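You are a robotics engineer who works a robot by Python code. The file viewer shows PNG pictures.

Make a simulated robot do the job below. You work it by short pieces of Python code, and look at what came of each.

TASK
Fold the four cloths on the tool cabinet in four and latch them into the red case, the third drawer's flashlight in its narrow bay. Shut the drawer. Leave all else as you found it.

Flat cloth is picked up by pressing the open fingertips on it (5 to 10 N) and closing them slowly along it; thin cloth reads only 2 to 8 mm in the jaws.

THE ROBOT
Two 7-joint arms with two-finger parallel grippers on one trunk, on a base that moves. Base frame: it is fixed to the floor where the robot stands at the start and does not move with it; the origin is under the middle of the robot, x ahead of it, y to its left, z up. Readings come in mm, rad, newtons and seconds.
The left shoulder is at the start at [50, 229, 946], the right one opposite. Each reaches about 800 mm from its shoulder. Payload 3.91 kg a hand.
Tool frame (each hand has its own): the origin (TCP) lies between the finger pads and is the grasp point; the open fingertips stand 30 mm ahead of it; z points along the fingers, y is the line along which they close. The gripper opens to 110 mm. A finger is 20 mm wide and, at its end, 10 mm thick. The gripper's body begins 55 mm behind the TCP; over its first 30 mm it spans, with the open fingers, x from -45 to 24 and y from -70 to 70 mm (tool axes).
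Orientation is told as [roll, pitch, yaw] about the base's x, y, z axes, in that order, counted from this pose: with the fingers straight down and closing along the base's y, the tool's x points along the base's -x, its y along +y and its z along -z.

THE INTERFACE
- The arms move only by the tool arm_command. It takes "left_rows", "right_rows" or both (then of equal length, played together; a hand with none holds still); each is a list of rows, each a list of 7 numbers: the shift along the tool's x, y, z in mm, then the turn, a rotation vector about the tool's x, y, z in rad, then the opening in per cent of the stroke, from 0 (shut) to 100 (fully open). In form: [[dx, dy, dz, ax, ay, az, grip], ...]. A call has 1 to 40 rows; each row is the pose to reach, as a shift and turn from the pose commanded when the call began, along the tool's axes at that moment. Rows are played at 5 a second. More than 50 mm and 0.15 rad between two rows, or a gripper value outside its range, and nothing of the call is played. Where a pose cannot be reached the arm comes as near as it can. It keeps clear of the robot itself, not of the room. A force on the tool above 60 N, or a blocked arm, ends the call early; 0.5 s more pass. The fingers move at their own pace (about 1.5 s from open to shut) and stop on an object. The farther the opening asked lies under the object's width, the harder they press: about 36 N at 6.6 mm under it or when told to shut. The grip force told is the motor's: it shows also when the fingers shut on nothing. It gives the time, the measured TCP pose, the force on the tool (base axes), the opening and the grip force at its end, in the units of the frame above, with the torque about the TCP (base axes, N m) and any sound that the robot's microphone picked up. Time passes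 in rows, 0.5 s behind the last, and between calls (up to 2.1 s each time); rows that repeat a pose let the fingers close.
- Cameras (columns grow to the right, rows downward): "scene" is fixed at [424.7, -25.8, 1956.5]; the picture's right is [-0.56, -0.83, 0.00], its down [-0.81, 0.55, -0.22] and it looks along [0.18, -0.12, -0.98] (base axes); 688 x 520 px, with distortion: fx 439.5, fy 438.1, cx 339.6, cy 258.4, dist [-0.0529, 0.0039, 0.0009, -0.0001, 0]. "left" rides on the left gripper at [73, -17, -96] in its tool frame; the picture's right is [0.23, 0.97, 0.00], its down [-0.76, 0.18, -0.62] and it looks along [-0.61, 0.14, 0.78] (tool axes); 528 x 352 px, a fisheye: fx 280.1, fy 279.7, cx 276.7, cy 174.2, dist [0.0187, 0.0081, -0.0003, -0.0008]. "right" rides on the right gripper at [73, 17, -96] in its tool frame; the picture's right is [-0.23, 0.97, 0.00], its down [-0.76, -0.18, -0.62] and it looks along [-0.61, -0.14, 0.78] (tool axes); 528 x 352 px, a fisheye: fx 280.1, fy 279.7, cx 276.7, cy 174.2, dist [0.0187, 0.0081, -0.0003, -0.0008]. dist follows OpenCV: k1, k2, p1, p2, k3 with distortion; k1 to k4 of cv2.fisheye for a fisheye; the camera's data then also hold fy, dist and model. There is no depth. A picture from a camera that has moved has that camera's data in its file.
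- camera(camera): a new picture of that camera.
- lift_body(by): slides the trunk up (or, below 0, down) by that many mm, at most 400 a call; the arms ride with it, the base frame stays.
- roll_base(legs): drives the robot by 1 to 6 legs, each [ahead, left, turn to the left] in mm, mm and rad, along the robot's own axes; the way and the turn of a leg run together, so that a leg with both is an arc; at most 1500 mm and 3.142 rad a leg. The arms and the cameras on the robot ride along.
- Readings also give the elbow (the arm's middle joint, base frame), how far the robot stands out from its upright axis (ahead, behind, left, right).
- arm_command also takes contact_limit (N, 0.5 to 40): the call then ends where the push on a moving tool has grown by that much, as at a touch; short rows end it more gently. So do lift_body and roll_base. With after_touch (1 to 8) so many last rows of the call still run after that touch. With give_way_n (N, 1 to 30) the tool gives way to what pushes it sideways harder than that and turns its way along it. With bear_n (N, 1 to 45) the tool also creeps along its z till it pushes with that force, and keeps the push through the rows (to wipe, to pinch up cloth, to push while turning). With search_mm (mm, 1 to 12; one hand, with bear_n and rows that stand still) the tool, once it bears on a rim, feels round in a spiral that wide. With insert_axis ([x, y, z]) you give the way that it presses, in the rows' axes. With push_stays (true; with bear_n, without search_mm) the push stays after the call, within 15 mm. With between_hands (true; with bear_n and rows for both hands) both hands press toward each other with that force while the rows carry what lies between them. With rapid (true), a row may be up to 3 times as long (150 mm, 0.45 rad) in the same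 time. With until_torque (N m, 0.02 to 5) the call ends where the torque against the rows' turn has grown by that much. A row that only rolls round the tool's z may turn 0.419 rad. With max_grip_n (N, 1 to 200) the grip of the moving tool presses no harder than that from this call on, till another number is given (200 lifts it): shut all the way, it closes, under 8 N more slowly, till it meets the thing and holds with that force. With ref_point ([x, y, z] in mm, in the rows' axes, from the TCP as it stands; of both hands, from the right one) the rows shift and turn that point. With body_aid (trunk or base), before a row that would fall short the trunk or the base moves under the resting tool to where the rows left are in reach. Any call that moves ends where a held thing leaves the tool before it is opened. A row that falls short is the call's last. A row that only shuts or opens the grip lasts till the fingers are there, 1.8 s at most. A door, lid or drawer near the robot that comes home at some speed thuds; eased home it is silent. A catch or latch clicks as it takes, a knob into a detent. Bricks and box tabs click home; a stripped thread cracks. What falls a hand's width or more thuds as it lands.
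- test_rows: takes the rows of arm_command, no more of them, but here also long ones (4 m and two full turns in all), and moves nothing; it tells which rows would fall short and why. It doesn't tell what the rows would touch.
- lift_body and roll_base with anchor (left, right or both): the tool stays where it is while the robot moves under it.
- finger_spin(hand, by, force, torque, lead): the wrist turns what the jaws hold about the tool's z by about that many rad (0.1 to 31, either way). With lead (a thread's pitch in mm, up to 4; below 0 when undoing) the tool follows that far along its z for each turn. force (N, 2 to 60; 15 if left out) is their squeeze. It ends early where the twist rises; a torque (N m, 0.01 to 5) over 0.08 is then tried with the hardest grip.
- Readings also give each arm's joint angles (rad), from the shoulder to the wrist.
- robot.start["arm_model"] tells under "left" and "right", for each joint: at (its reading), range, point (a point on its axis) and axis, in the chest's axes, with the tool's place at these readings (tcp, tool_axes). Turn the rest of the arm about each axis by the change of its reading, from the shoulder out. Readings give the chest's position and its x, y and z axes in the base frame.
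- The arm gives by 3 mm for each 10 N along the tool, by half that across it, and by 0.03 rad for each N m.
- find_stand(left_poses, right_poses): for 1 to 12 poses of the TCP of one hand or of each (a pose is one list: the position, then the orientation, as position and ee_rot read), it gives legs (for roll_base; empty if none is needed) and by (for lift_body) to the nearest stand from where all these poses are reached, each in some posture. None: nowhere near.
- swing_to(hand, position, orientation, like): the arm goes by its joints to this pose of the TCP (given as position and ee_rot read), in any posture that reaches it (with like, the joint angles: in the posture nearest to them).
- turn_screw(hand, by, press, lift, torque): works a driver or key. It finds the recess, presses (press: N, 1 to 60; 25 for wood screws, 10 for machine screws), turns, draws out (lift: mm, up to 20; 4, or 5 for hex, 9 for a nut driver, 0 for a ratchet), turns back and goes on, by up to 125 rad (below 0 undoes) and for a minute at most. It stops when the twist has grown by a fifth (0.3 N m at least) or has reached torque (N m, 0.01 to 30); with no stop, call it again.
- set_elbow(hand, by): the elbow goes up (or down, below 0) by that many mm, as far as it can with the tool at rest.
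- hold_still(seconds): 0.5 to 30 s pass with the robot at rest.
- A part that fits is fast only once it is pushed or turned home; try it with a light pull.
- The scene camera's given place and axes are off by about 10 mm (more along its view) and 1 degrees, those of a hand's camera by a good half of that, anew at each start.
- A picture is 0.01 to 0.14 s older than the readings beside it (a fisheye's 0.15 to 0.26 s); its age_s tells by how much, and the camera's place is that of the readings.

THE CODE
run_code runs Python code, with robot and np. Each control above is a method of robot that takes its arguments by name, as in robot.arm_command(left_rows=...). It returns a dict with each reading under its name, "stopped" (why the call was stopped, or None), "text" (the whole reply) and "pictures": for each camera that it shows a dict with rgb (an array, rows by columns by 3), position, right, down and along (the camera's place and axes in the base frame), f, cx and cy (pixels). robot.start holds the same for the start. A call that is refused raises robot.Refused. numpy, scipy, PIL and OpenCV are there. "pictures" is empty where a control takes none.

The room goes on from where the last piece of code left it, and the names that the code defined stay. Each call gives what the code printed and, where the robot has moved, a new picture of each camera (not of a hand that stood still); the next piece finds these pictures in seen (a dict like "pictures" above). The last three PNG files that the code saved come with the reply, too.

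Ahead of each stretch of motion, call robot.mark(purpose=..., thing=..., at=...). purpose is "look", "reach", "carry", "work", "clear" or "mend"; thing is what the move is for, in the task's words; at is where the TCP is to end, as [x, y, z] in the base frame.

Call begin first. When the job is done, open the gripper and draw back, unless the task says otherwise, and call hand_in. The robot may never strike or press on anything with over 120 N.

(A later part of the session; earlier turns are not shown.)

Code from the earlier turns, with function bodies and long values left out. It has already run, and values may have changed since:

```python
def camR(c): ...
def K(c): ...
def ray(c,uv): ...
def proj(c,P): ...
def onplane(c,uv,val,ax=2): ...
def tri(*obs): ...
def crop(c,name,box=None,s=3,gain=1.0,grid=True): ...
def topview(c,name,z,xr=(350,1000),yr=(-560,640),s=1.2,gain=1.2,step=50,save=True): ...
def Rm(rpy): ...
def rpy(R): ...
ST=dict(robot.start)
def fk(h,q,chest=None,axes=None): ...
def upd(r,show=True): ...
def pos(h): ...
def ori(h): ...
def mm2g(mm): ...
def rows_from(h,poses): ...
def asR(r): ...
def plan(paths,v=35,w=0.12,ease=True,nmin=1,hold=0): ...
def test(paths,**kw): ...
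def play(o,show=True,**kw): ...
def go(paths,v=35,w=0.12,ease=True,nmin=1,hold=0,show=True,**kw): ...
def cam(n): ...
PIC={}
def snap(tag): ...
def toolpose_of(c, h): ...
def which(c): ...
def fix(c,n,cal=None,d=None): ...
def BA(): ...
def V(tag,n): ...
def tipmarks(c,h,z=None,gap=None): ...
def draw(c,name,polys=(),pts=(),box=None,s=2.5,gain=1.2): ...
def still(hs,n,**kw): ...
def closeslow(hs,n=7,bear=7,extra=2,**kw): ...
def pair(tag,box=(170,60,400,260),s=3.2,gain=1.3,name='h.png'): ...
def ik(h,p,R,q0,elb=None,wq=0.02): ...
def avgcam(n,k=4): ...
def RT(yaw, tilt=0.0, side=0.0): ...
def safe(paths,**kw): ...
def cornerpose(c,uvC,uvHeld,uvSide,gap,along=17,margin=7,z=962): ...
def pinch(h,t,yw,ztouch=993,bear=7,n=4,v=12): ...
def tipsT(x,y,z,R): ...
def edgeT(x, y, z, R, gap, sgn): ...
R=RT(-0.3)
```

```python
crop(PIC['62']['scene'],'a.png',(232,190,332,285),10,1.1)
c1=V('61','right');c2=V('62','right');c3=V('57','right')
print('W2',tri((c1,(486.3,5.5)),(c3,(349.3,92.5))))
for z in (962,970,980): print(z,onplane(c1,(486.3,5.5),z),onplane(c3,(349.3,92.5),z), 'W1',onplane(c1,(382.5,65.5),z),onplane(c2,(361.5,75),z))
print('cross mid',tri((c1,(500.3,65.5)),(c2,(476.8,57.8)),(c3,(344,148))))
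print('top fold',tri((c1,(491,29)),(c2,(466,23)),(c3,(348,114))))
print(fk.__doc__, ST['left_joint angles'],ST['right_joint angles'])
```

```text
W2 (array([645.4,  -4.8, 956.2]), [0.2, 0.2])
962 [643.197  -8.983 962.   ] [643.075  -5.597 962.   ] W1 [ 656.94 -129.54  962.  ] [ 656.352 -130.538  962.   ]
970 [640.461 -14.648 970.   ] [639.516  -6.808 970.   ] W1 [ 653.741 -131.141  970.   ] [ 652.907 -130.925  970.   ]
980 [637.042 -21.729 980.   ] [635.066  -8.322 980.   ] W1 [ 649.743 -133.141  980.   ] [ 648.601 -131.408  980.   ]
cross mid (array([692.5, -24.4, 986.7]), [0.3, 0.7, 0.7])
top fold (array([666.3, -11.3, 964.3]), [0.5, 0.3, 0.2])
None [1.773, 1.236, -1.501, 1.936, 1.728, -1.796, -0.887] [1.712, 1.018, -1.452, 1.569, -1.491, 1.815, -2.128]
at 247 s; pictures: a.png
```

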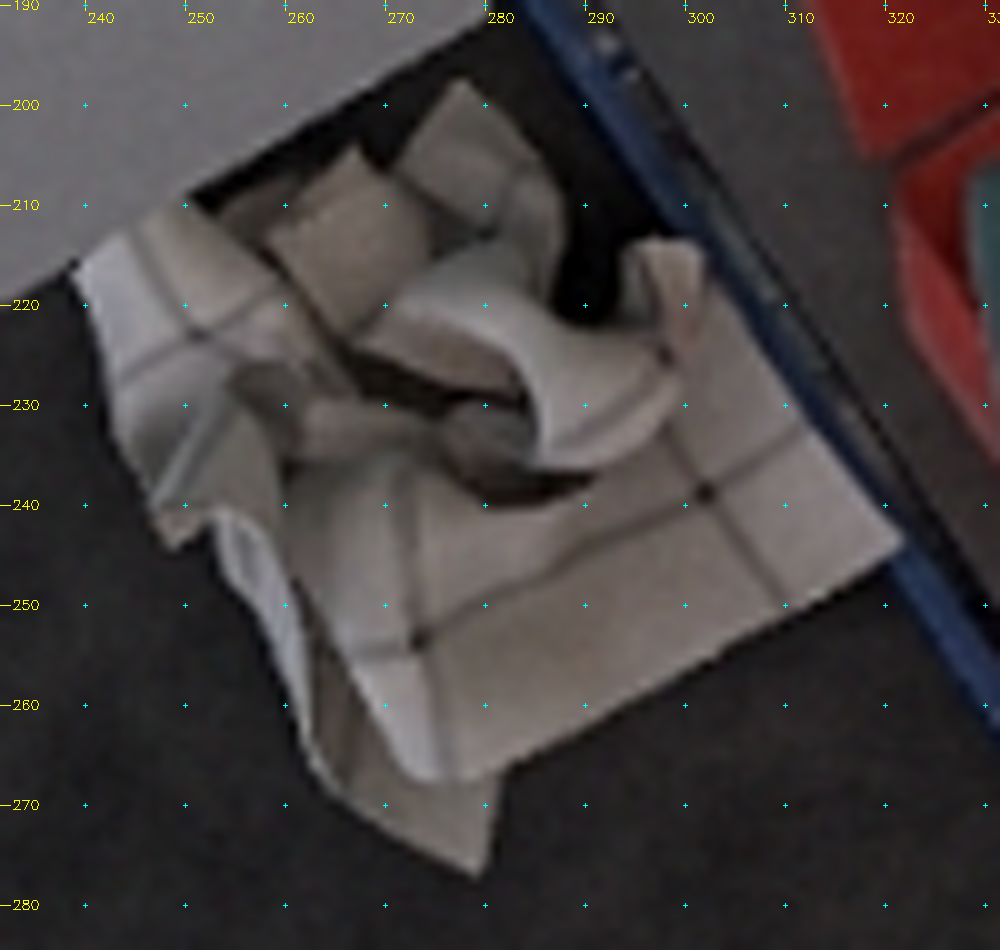

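```python
robot.mark(purpose='reach',thing='white cloth',at=[652,-4,991])
r=safe({'right':[([612,-110,1112],RT(-0.7),mm2g(20)),([632,-25,1060],RT(-1.0),mm2g(4)),([650,-4,1012],RT(-1.05),0),([652,-4,992.5],RT(-1.05),0)]},v=32)
still(['right'],2,bear_n=5)
snap('63a')
robot.mark(purpose='work',thing='white cloth',at=[560,228,991])
z=pos('right')[2]
r=go({'right':[([650,95,z],RT(-1.3),0),([612,178,z],RT(-1.5),0),([560,228,z],RT(-1.55),0)]},v=20,bear_n=5)
snap('63')
topview(V('63','scene'),'a.png',965,xr=(440,860),yr=(-160,400),s=2.2)
crop(PIC['63']['right'],'b.png',None,2.4,1.2)
crop(PIC['63a']['right'],'c.png',None,2.4,1.2)
```

```text
t 249.1 stop=None
 l p[520.3, 490.1, 1109.7] r[-0.003, 0.005, -1.604] F[-0.5, -0.3, 0.1] gap 43.4 gf 0.0 elb [287.0, 666.0, 1231.0]
 r p[652.2, -4.1, 992.5] r[-0.003, 0.004, -1.049] F[0.1, 0.2, 0.9] gap 0.0 gf 26.2 elb [447.0, -223.0, 1192.0]
  >> right joints allow a turn about the tool's z of: [4.189, -1.745]
t 249.8 stop=None
 l p[520.2, 490.1, 1109.7] r[-0.004, 0.004, -1.602] F[-0.5, -0.3, 0.2] gap 43.4 gf 0.0 elb [287.0, 666.0, 1231.0]
 r p[651.8, -4.1, 990.4] r[-0.004, 0.004, -1.056] F[0.1, 0.0, 0.9] gap 0.0 gf 25.7 elb [446.1, -222.7, 1190.9]
  >> right joints allow a turn about the tool's z of: [4.189, -1.745]
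t 253.3 stop=None
 l p[520.0, 490.0, 1109.9] r[-0.002, 0.005, -1.604] F[-0.5, -0.2, 0.2] gap 43.4 gf 0.0 elb [287.0, 666.0, 1231.0]
 r p[560.2, 227.4, 989.3] r[0.005, 0.0, -1.546] F[1.3, 0.2, 6.8] gap 0.0 gf 25.6 elb [481.0, -63.1, 1185.0]
  >> right joints allow a turn about the tool's z of: [3.142, -2.793]
at 253 s; pictures: scene, right, a.png, b.png, c.png
```

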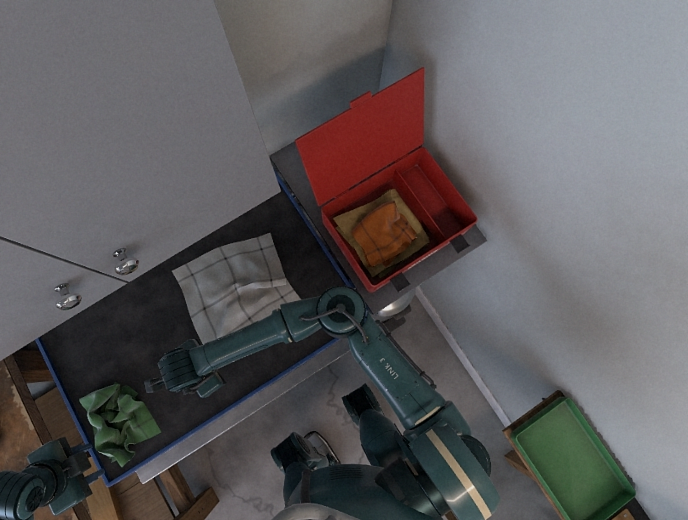

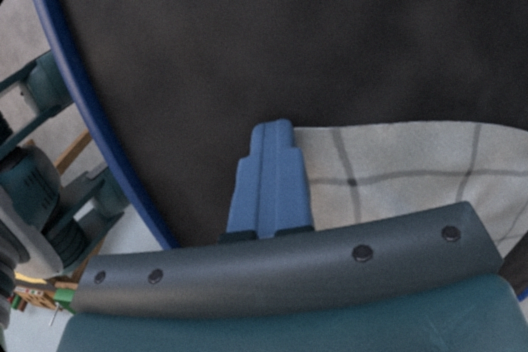

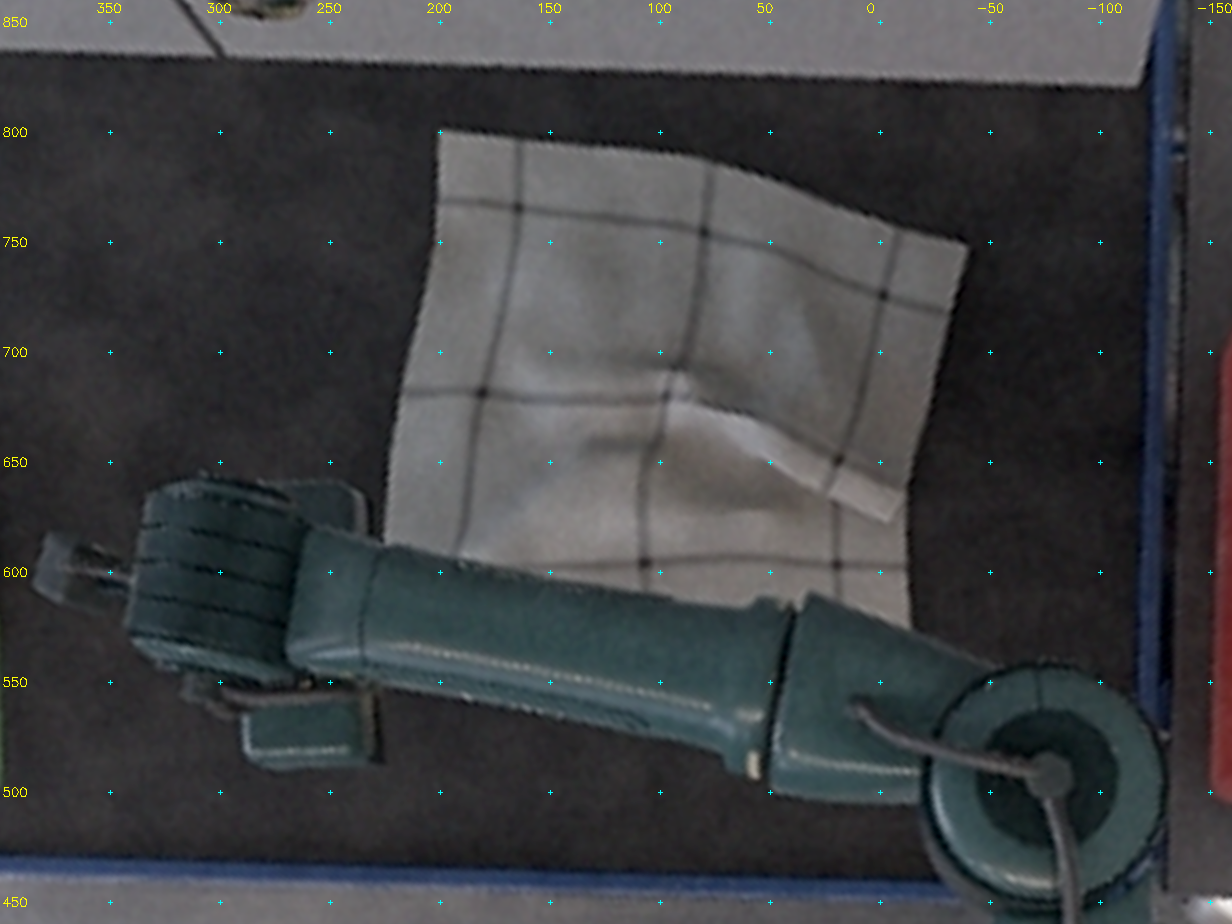

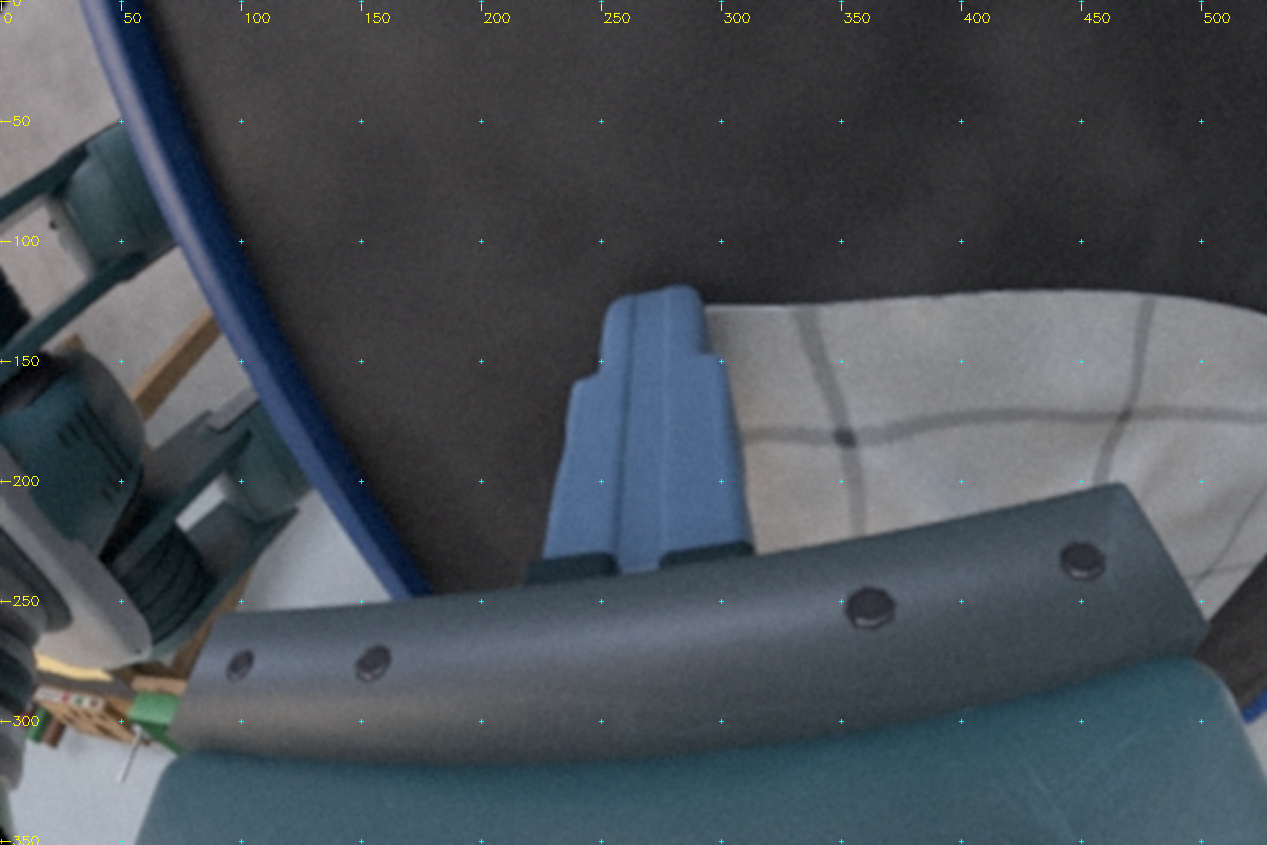

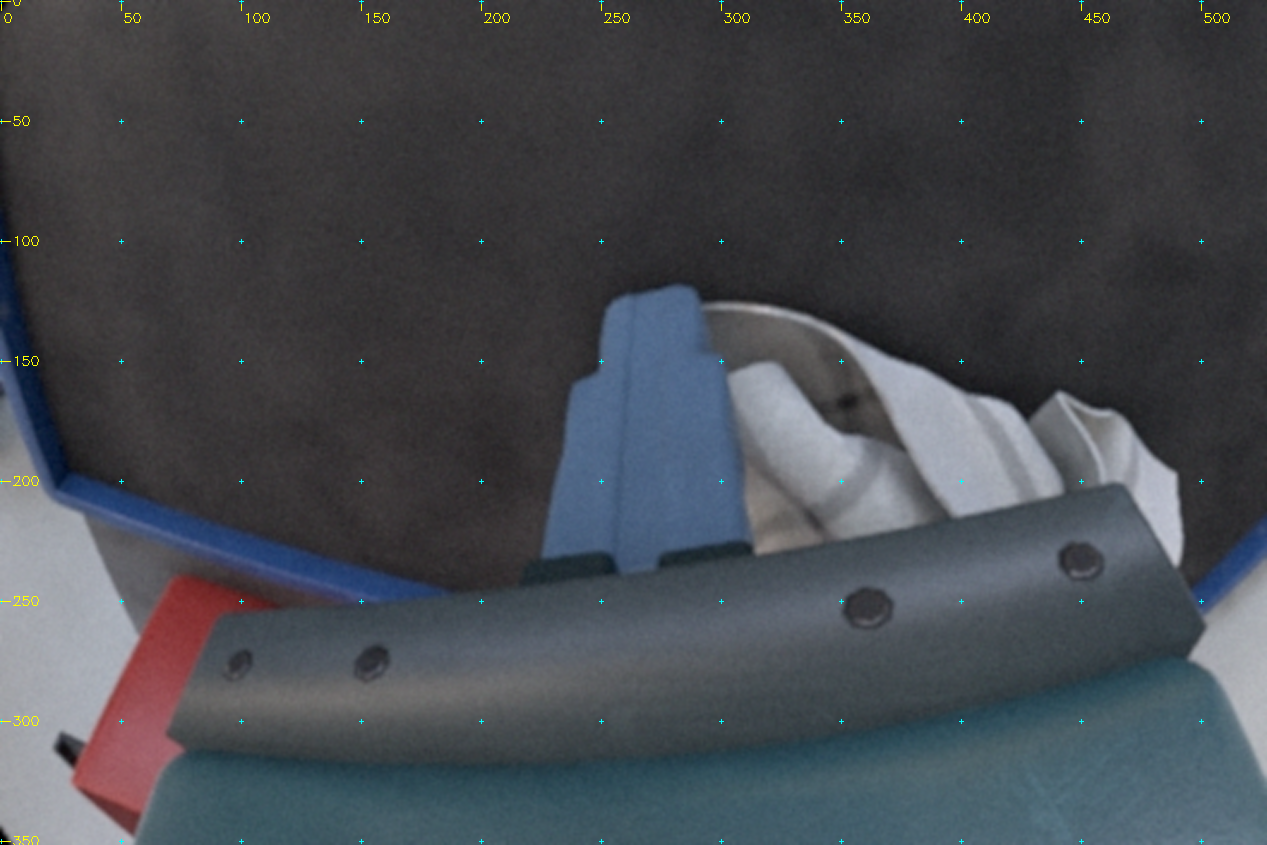

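```python
robot.mark(purpose='reach',thing='white cloth',at=[590,3,1030])
R=RT(-1.6)
r=safe({'right':[([560,222,1020],R,mm2g(10)),([575,110,1045],R,mm2g(30)),([590,3,1035],R,mm2g(38))],
        'left':[([525,478,1108],R,None),([555,345,1080],R,None),([583,212,1035],RT(-1.62),mm2g(42))]},v=32)
snap('64')
topview(V('64','left'),'a.png',962,xr=(500,720),yr=(90,300),s=4,step=20)
topview(V('64','right'),'b.png',962,xr=(500,720),yr=(-100,110),s=4,step=20)
pair('64',(120,0,460,230),2.2,1.2,'c.png')
```

```text
t 256.1 stop=None
 l p[584.0, 211.7, 1035.9] r[-0.005, -0.005, -1.611] F[-0.5, -0.1, 0.4] gap 43.4 gf 0.1 elb [461.0, 487.0, 1218.1]
 r p[589.2, 3.0, 1033.2] r[-0.005, -0.002, -1.602] F[0.0, 0.5, 0.9] gap 37.4 gf 0.1 elb [430.1, -250.0, 1202.0]
  >> left joints allow a turn about the tool's z of: [2.443, -3.316] | right joints allow a turn about the tool's z of: [3.491, -2.443]
at 256 s; pictures: scene, right, left, a.png, b.png, c.png
```

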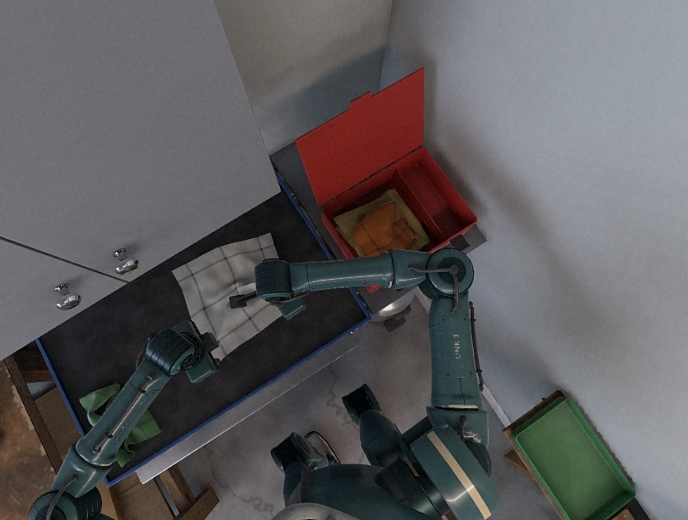

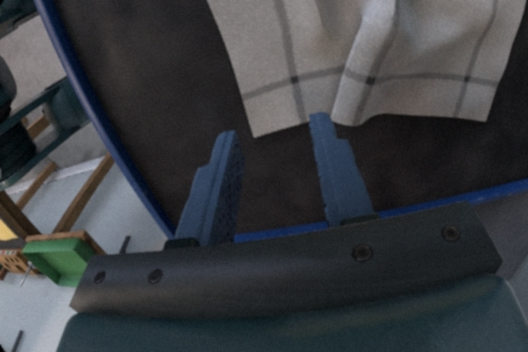

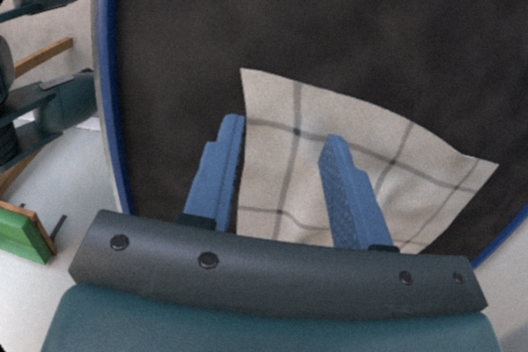

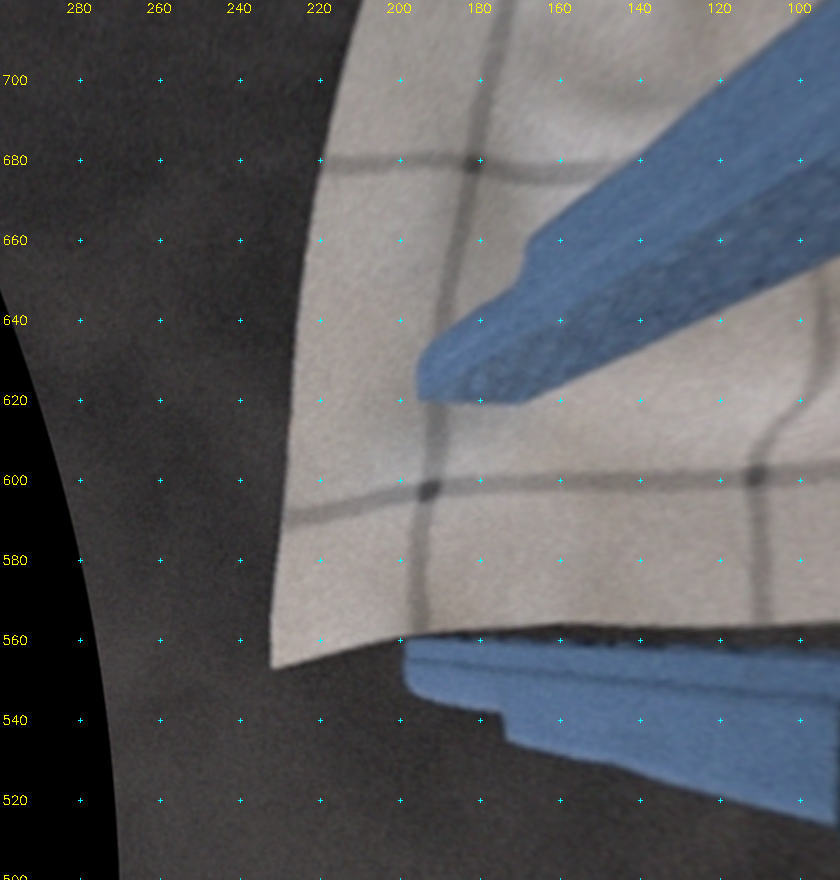

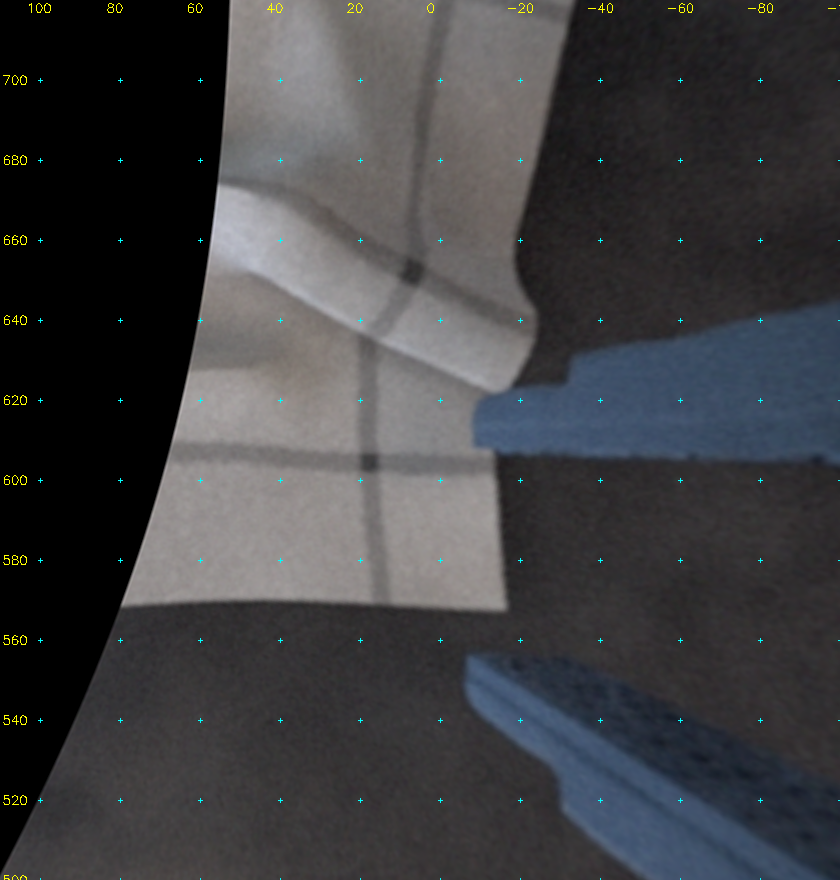

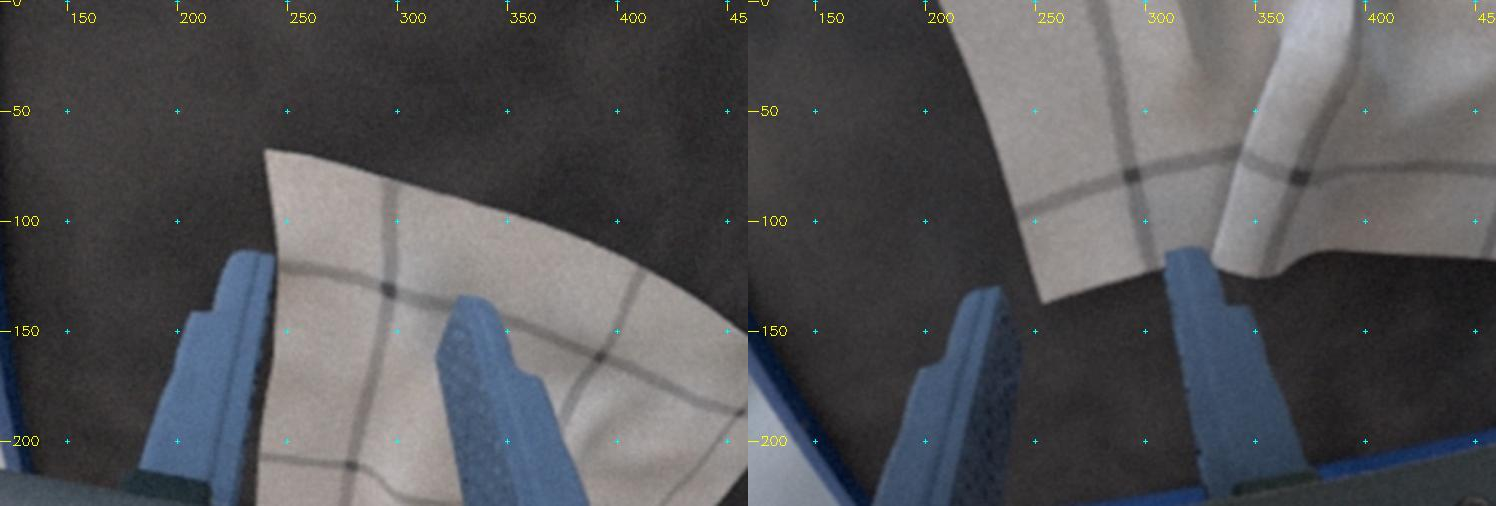

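```python
robot.mark(purpose='reach',thing='white cloth',at=[586,212,991])
go({'left':[([586.5,212,1003],RT(-1.58),None),([586.5,212,991.5],None,None)],'right':[([593.5,3,1004],RT(-1.57),None),([593.5,3,1000],None,None)]},v=14,nmin=3,show=False)
still(['left'],2,bear_n=7)
closeslow(['left'],n=4,bear=7,extra=1)
robot.mark(purpose='reach',thing='white cloth',at=[593,3,990])
go({'right':[([593.5,3,989.5],None,None)]},v=8,nmin=2,show=False)
still(['right'],2,bear_n=7)
closeslow(['right'],n=4,bear=7,extra=1)
snap('65')
pair('65',(120,0,460,230),2.2,1.2,'c.png')
```

```text
t 258.5 stop=None
 l p[586.9, 211.6, 990.9] r[0.002, 0.0, -1.585] F[-1.0, 0.7, 8.9] gap 42.3 gf 0.1 elb [462.1, 485.1, 1194.9]
 r p[592.8, 3.4, 1000.3] r[0.005, 0.0, -1.571] F[0.0, 0.1, 0.8] gap 37.4 gf 0.1 elb [429.9, -250.0, 1187.0]
  >> left joints allow a turn about the tool's z of: [2.618, -3.316]
t 265.5 stop=None
 l p[586.9, 211.7, 990.9] r[0.006, -0.003, -1.586] F[-0.9, 0.6, 8.4] gap 2.4 gf 19.2 elb [462.0, 486.0, 1194.1]
 r p[592.8, 3.3, 1000.2] r[0.004, 0.0, -1.571] F[0.0, 0.2, 0.9] gap 37.4 gf 0.1 elb [429.9, -250.0, 1187.0]
  >> left joints allow a turn about the tool's z of: [2.618, -3.316]
t 267.1 stop=None
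 l p[586.8, 211.7, 990.9] r[0.007, -0.003, -1.587] F[0.0, 0.4, 7.0] gap 2.4 gf 19.5 elb [462.0, 486.0, 1194.1]
 r p[594.3, 3.0, 989.4] r[0.005, 0.002, -1.571] F[0.0, -0.1, 7.2] gap 37.4 gf 0.1 elb [430.0, -249.0, 1182.1]
  >> right joints allow a turn about the tool's z of: [3.491, -2.443]
t 269.1 stop=None
 l p[586.8, 211.8, 990.9] r[0.007, -0.003, -1.587] F[-0.4, 0.1, 7.8] gap 2.4 gf 19.5 elb [462.0, 486.0, 1194.1]
 r p[594.8, 3.2, 989.5] r[0.005, 0.004, -1.572] F[0.9, 1.1, 7.7] gap 2.4 gf 23.6 elb [430.0, -249.0, 1182.1]
  >> right joints allow a turn about the tool's z of: [3.491, -2.443]
at 269 s; pictures: scene, right, left, c.png
```

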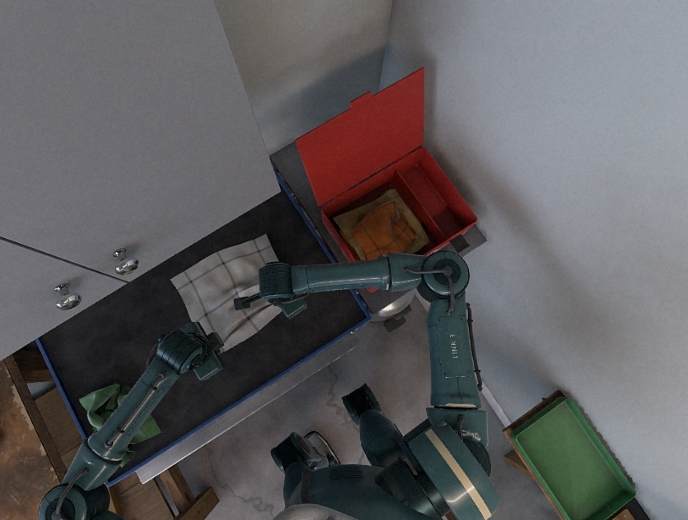

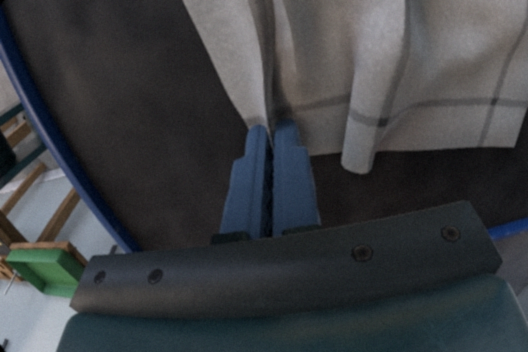

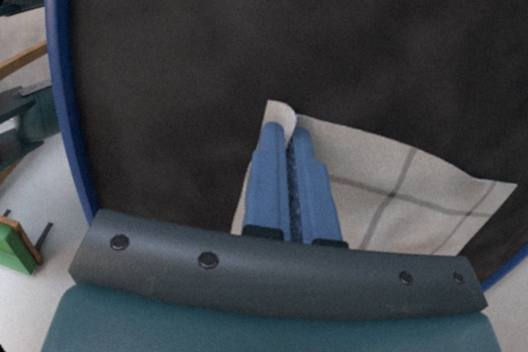

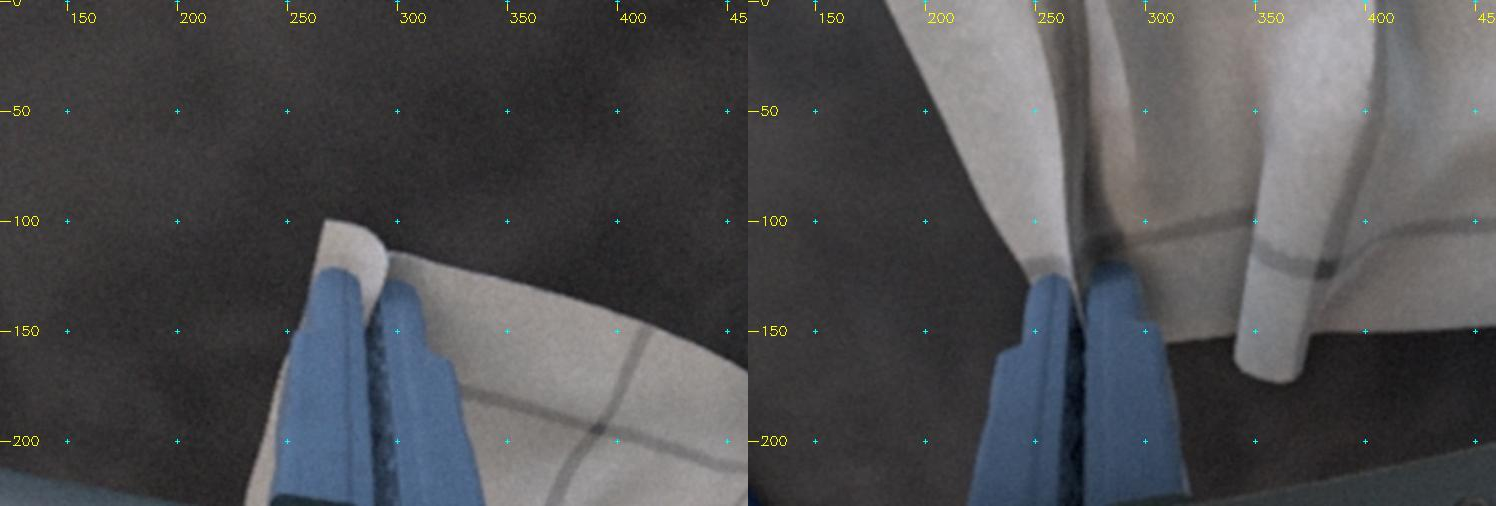

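```python
robot.mark(purpose='work',thing='white cloth',at=[497,-3,1008])
R=RT(-1.575)
r=safe({'left':[([575,210.5,1002],R,0),([540,207,1005],R,0),([497,204,1010],R,0)],'right':[([579,2.5,1002],R,0),([541,-1,1005],R,0),([497,-4,1010],R,0)]},v=16)
snap('66')
topview(V('66','scene'),'a.png',962,xr=(440,860),yr=(-160,400),s=2.2)
pair('66',(150,0,528,260),2.0,1.2,'c.png')
```

```text
t 271.2 stop=None
 l p[496.9, 203.9, 1006.5] r[-0.004, 0.005, -1.576] F[-0.4, -0.4, 0.1] gap 2.4 gf 19.5 elb [456.0, 501.0, 1198.1]
 r p[496.9, -5.0, 1007.1] r[-0.002, -0.002, -1.572] F[0.1, 0.3, 0.8] gap 2.4 gf 24.2 elb [400.0, -288.9, 1187.0]
  >> left joints allow a turn about the tool's z of: [2.793, -2.967] | right joints allow a turn about the tool's z of: [3.142, -2.618]
at 271 s; pictures: scene, right, left, a.png, c.png
```

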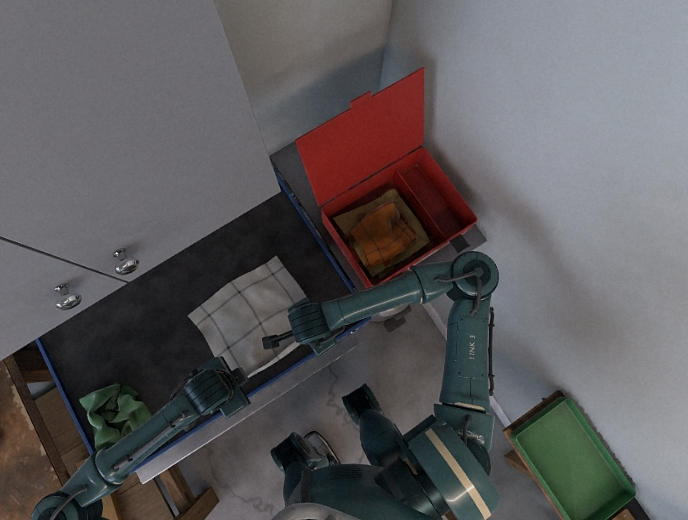

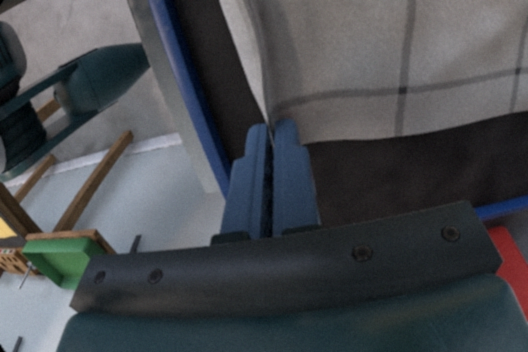

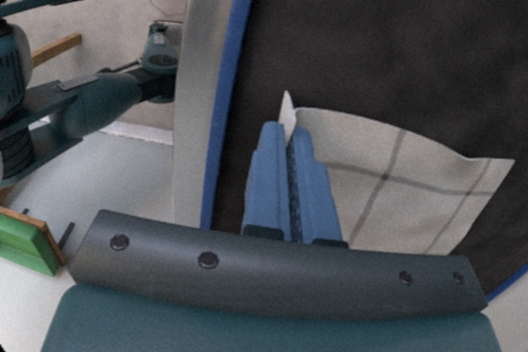

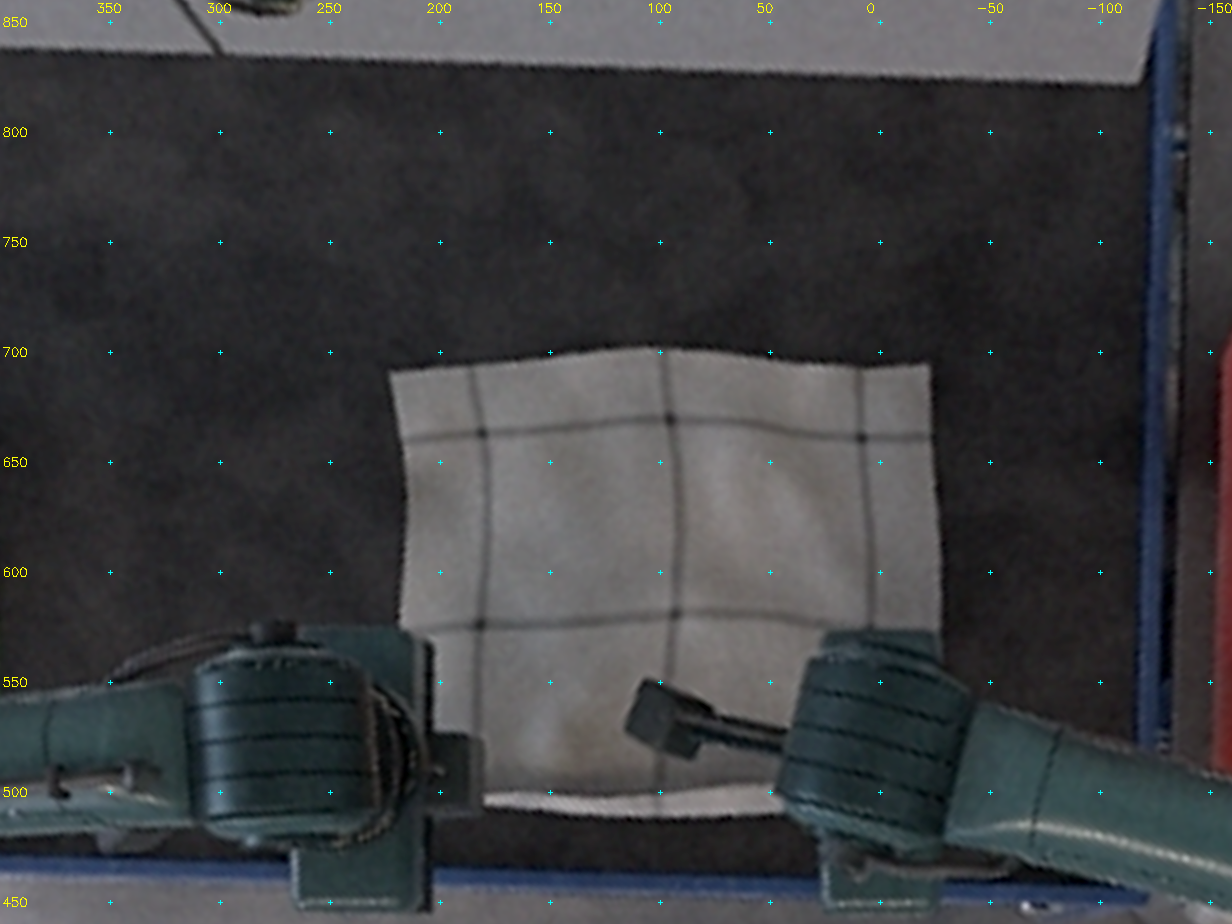

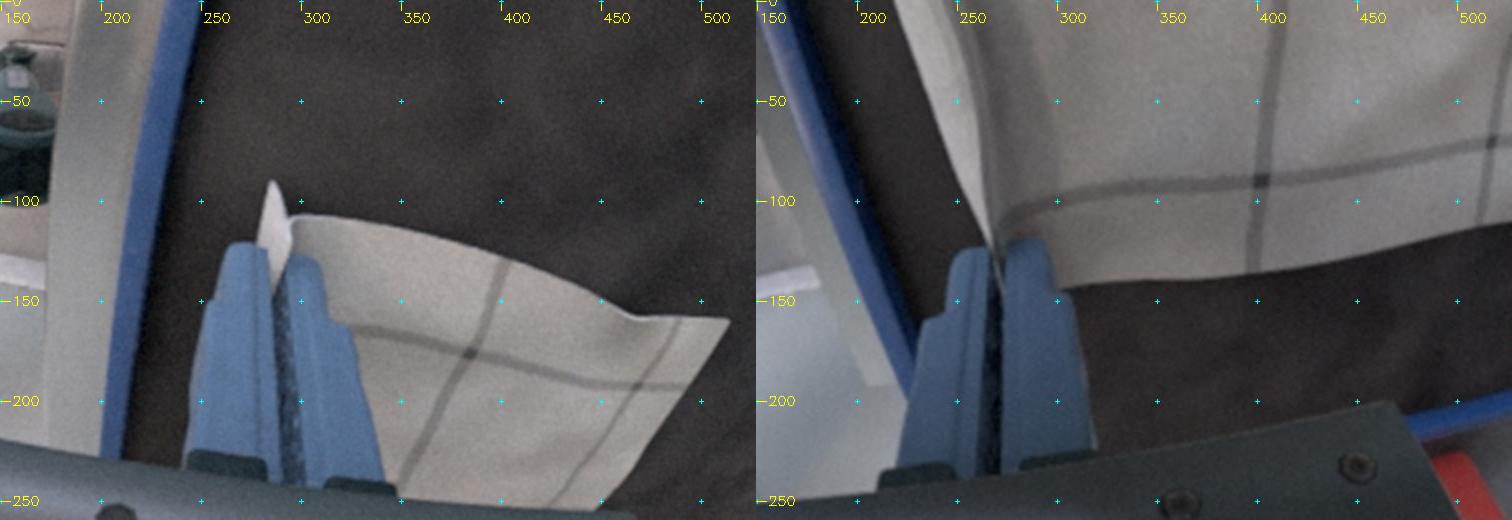

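```python
robot.mark(purpose='work',thing='white cloth',at=[638,-2,1007])
R=RT(-1.575)
arc=[(510,1003),(538,1022),(572,1029),(605,1019),(627,998),(637,978)]
r=safe({'left':[([x,204+0.5*i/5,z+30],R,0) for i,(x,z) in enumerate(arc)],'right':[([x+2*i/5,-4+1.5*i/5,z+30],R,0) for i,(x,z) in enumerate(arc)]},v=15)
snap('67')
topview(V('67','scene'),'a.png',962,xr=(440,860),yr=(-160,400),s=2.2)
pair('67',(100,0,480,260),2.0,1.2,'c.png')
```

```text
t 274.4 stop=None
 l p[636.9, 204.7, 1008.0] r[-0.002, 0.0, -1.576] F[-0.5, -0.3, 0.2] gap 2.4 gf 19.0 elb [470.9, 456.1, 1201.0]
 r p[638.8, -2.2, 1008.0] r[0.0, -0.005, -1.573] F[0.1, 0.4, 0.9] gap 2.4 gf 23.7 elb [443.0, -229.1, 1190.9]
  >> left joints allow a turn about the tool's z of: [2.443, -3.491] | right joints allow a turn about the tool's z of: [3.665, -2.269]
at 274 s; pictures: scene, right, left, a.png, c.png
```

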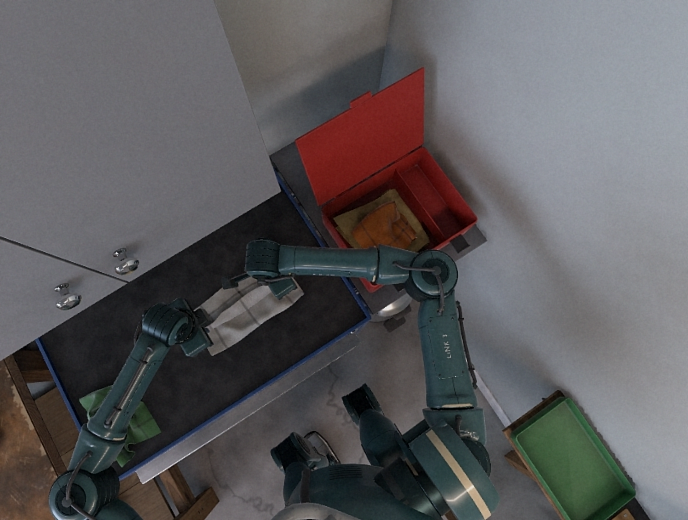

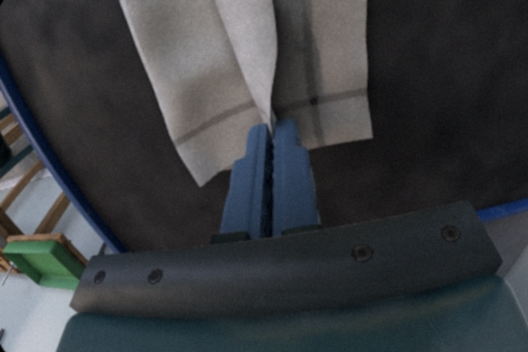

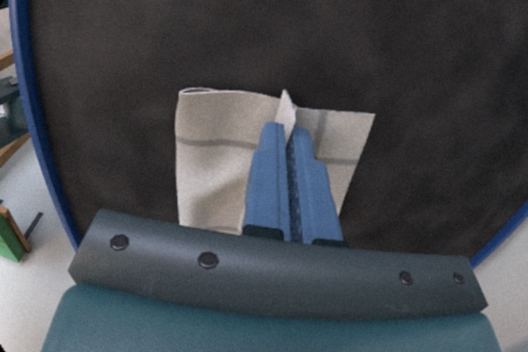

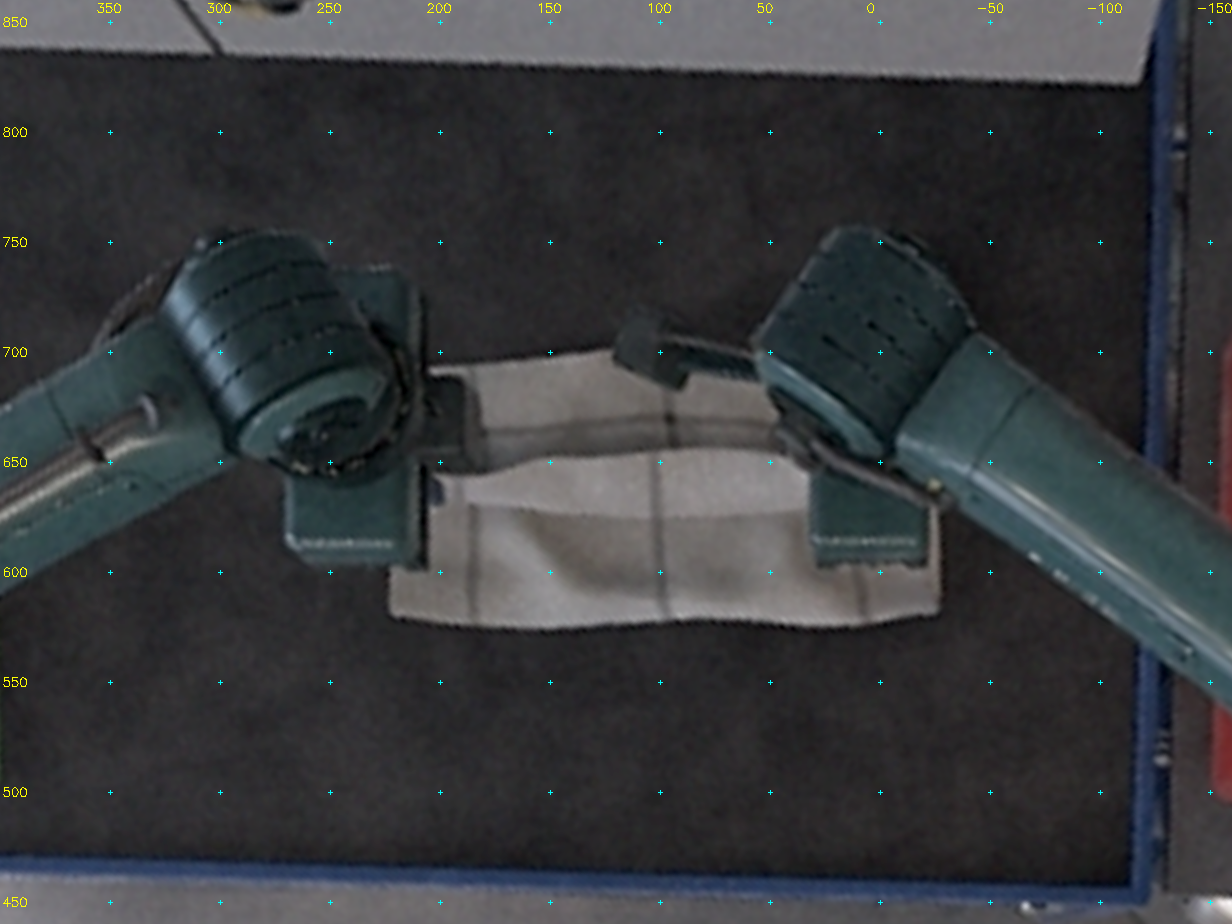

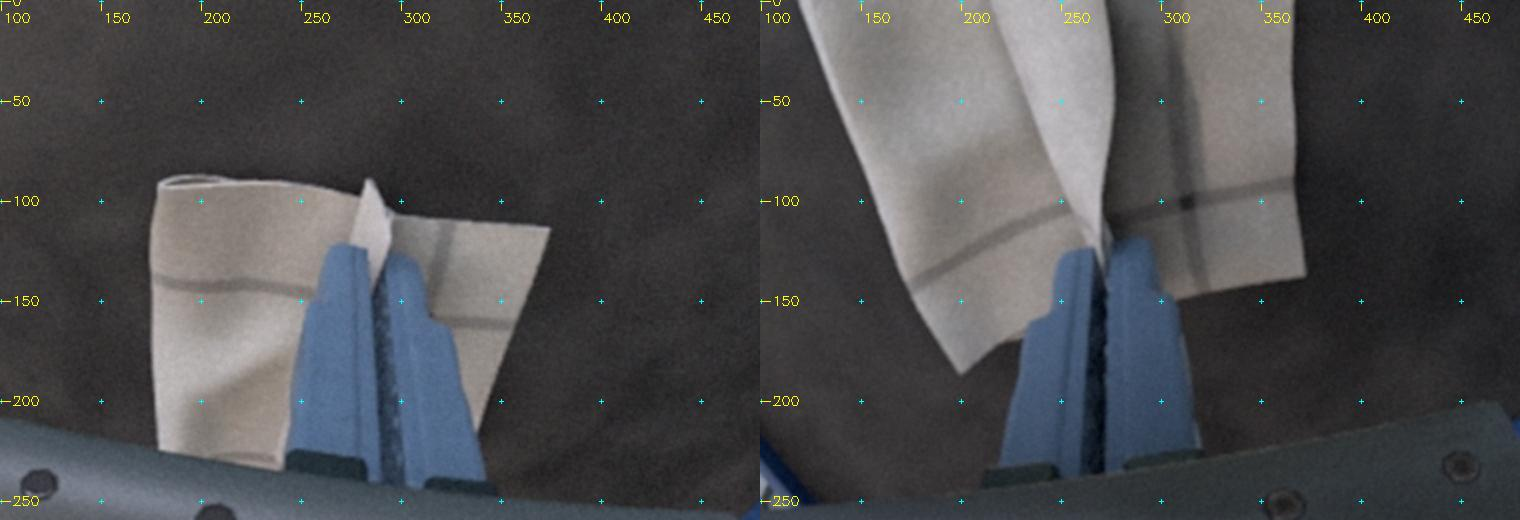

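```python
robot.mark(purpose='clear',thing='white cloth',at=[640,0,1045])
R=RT(-1.575)
g=mm2g(14)
path=[(640,973,g),(655,970,g),(674,971,g),(690,977,g),(690,991,mm2g(18)),(662,998,mm2g(26)),(640,1015,mm2g(34))]
r=safe({'left':[([x,204.5,z+30.5],R,gg) for x,z,gg in path],'right':[([x+2,-2,z+29.5],R,gg) for x,z,gg in path]},v=9)
snap('68')
topview(V('68','scene'),'a.png',962,xr=(440,860),yr=(-160,400),s=2.2)
pair('68',(100,0,480,260),2.0,1.2,'c.png')
```

```text
t 278.1 stop=None
 l p[640.2, 205.0, 1046.2] r[0.001, 0.002, -1.569] F[-0.5, -0.3, 0.1] gap 34.3 gf 0.0 elb [471.9, 453.0, 1218.2]
 r p[642.0, -1.7, 1044.2] r[0.004, 0.002, -1.581] F[0.1, 0.4, 1.0] gap 34.6 gf 0.2 elb [444.0, -228.0, 1206.9]
  >> left joints allow a turn about the tool's z of: [2.443, -3.491] | right joints allow a turn about the tool's z of: [3.665, -2.269]
at 278 s; pictures: scene, right, left, a.png, c.png
```

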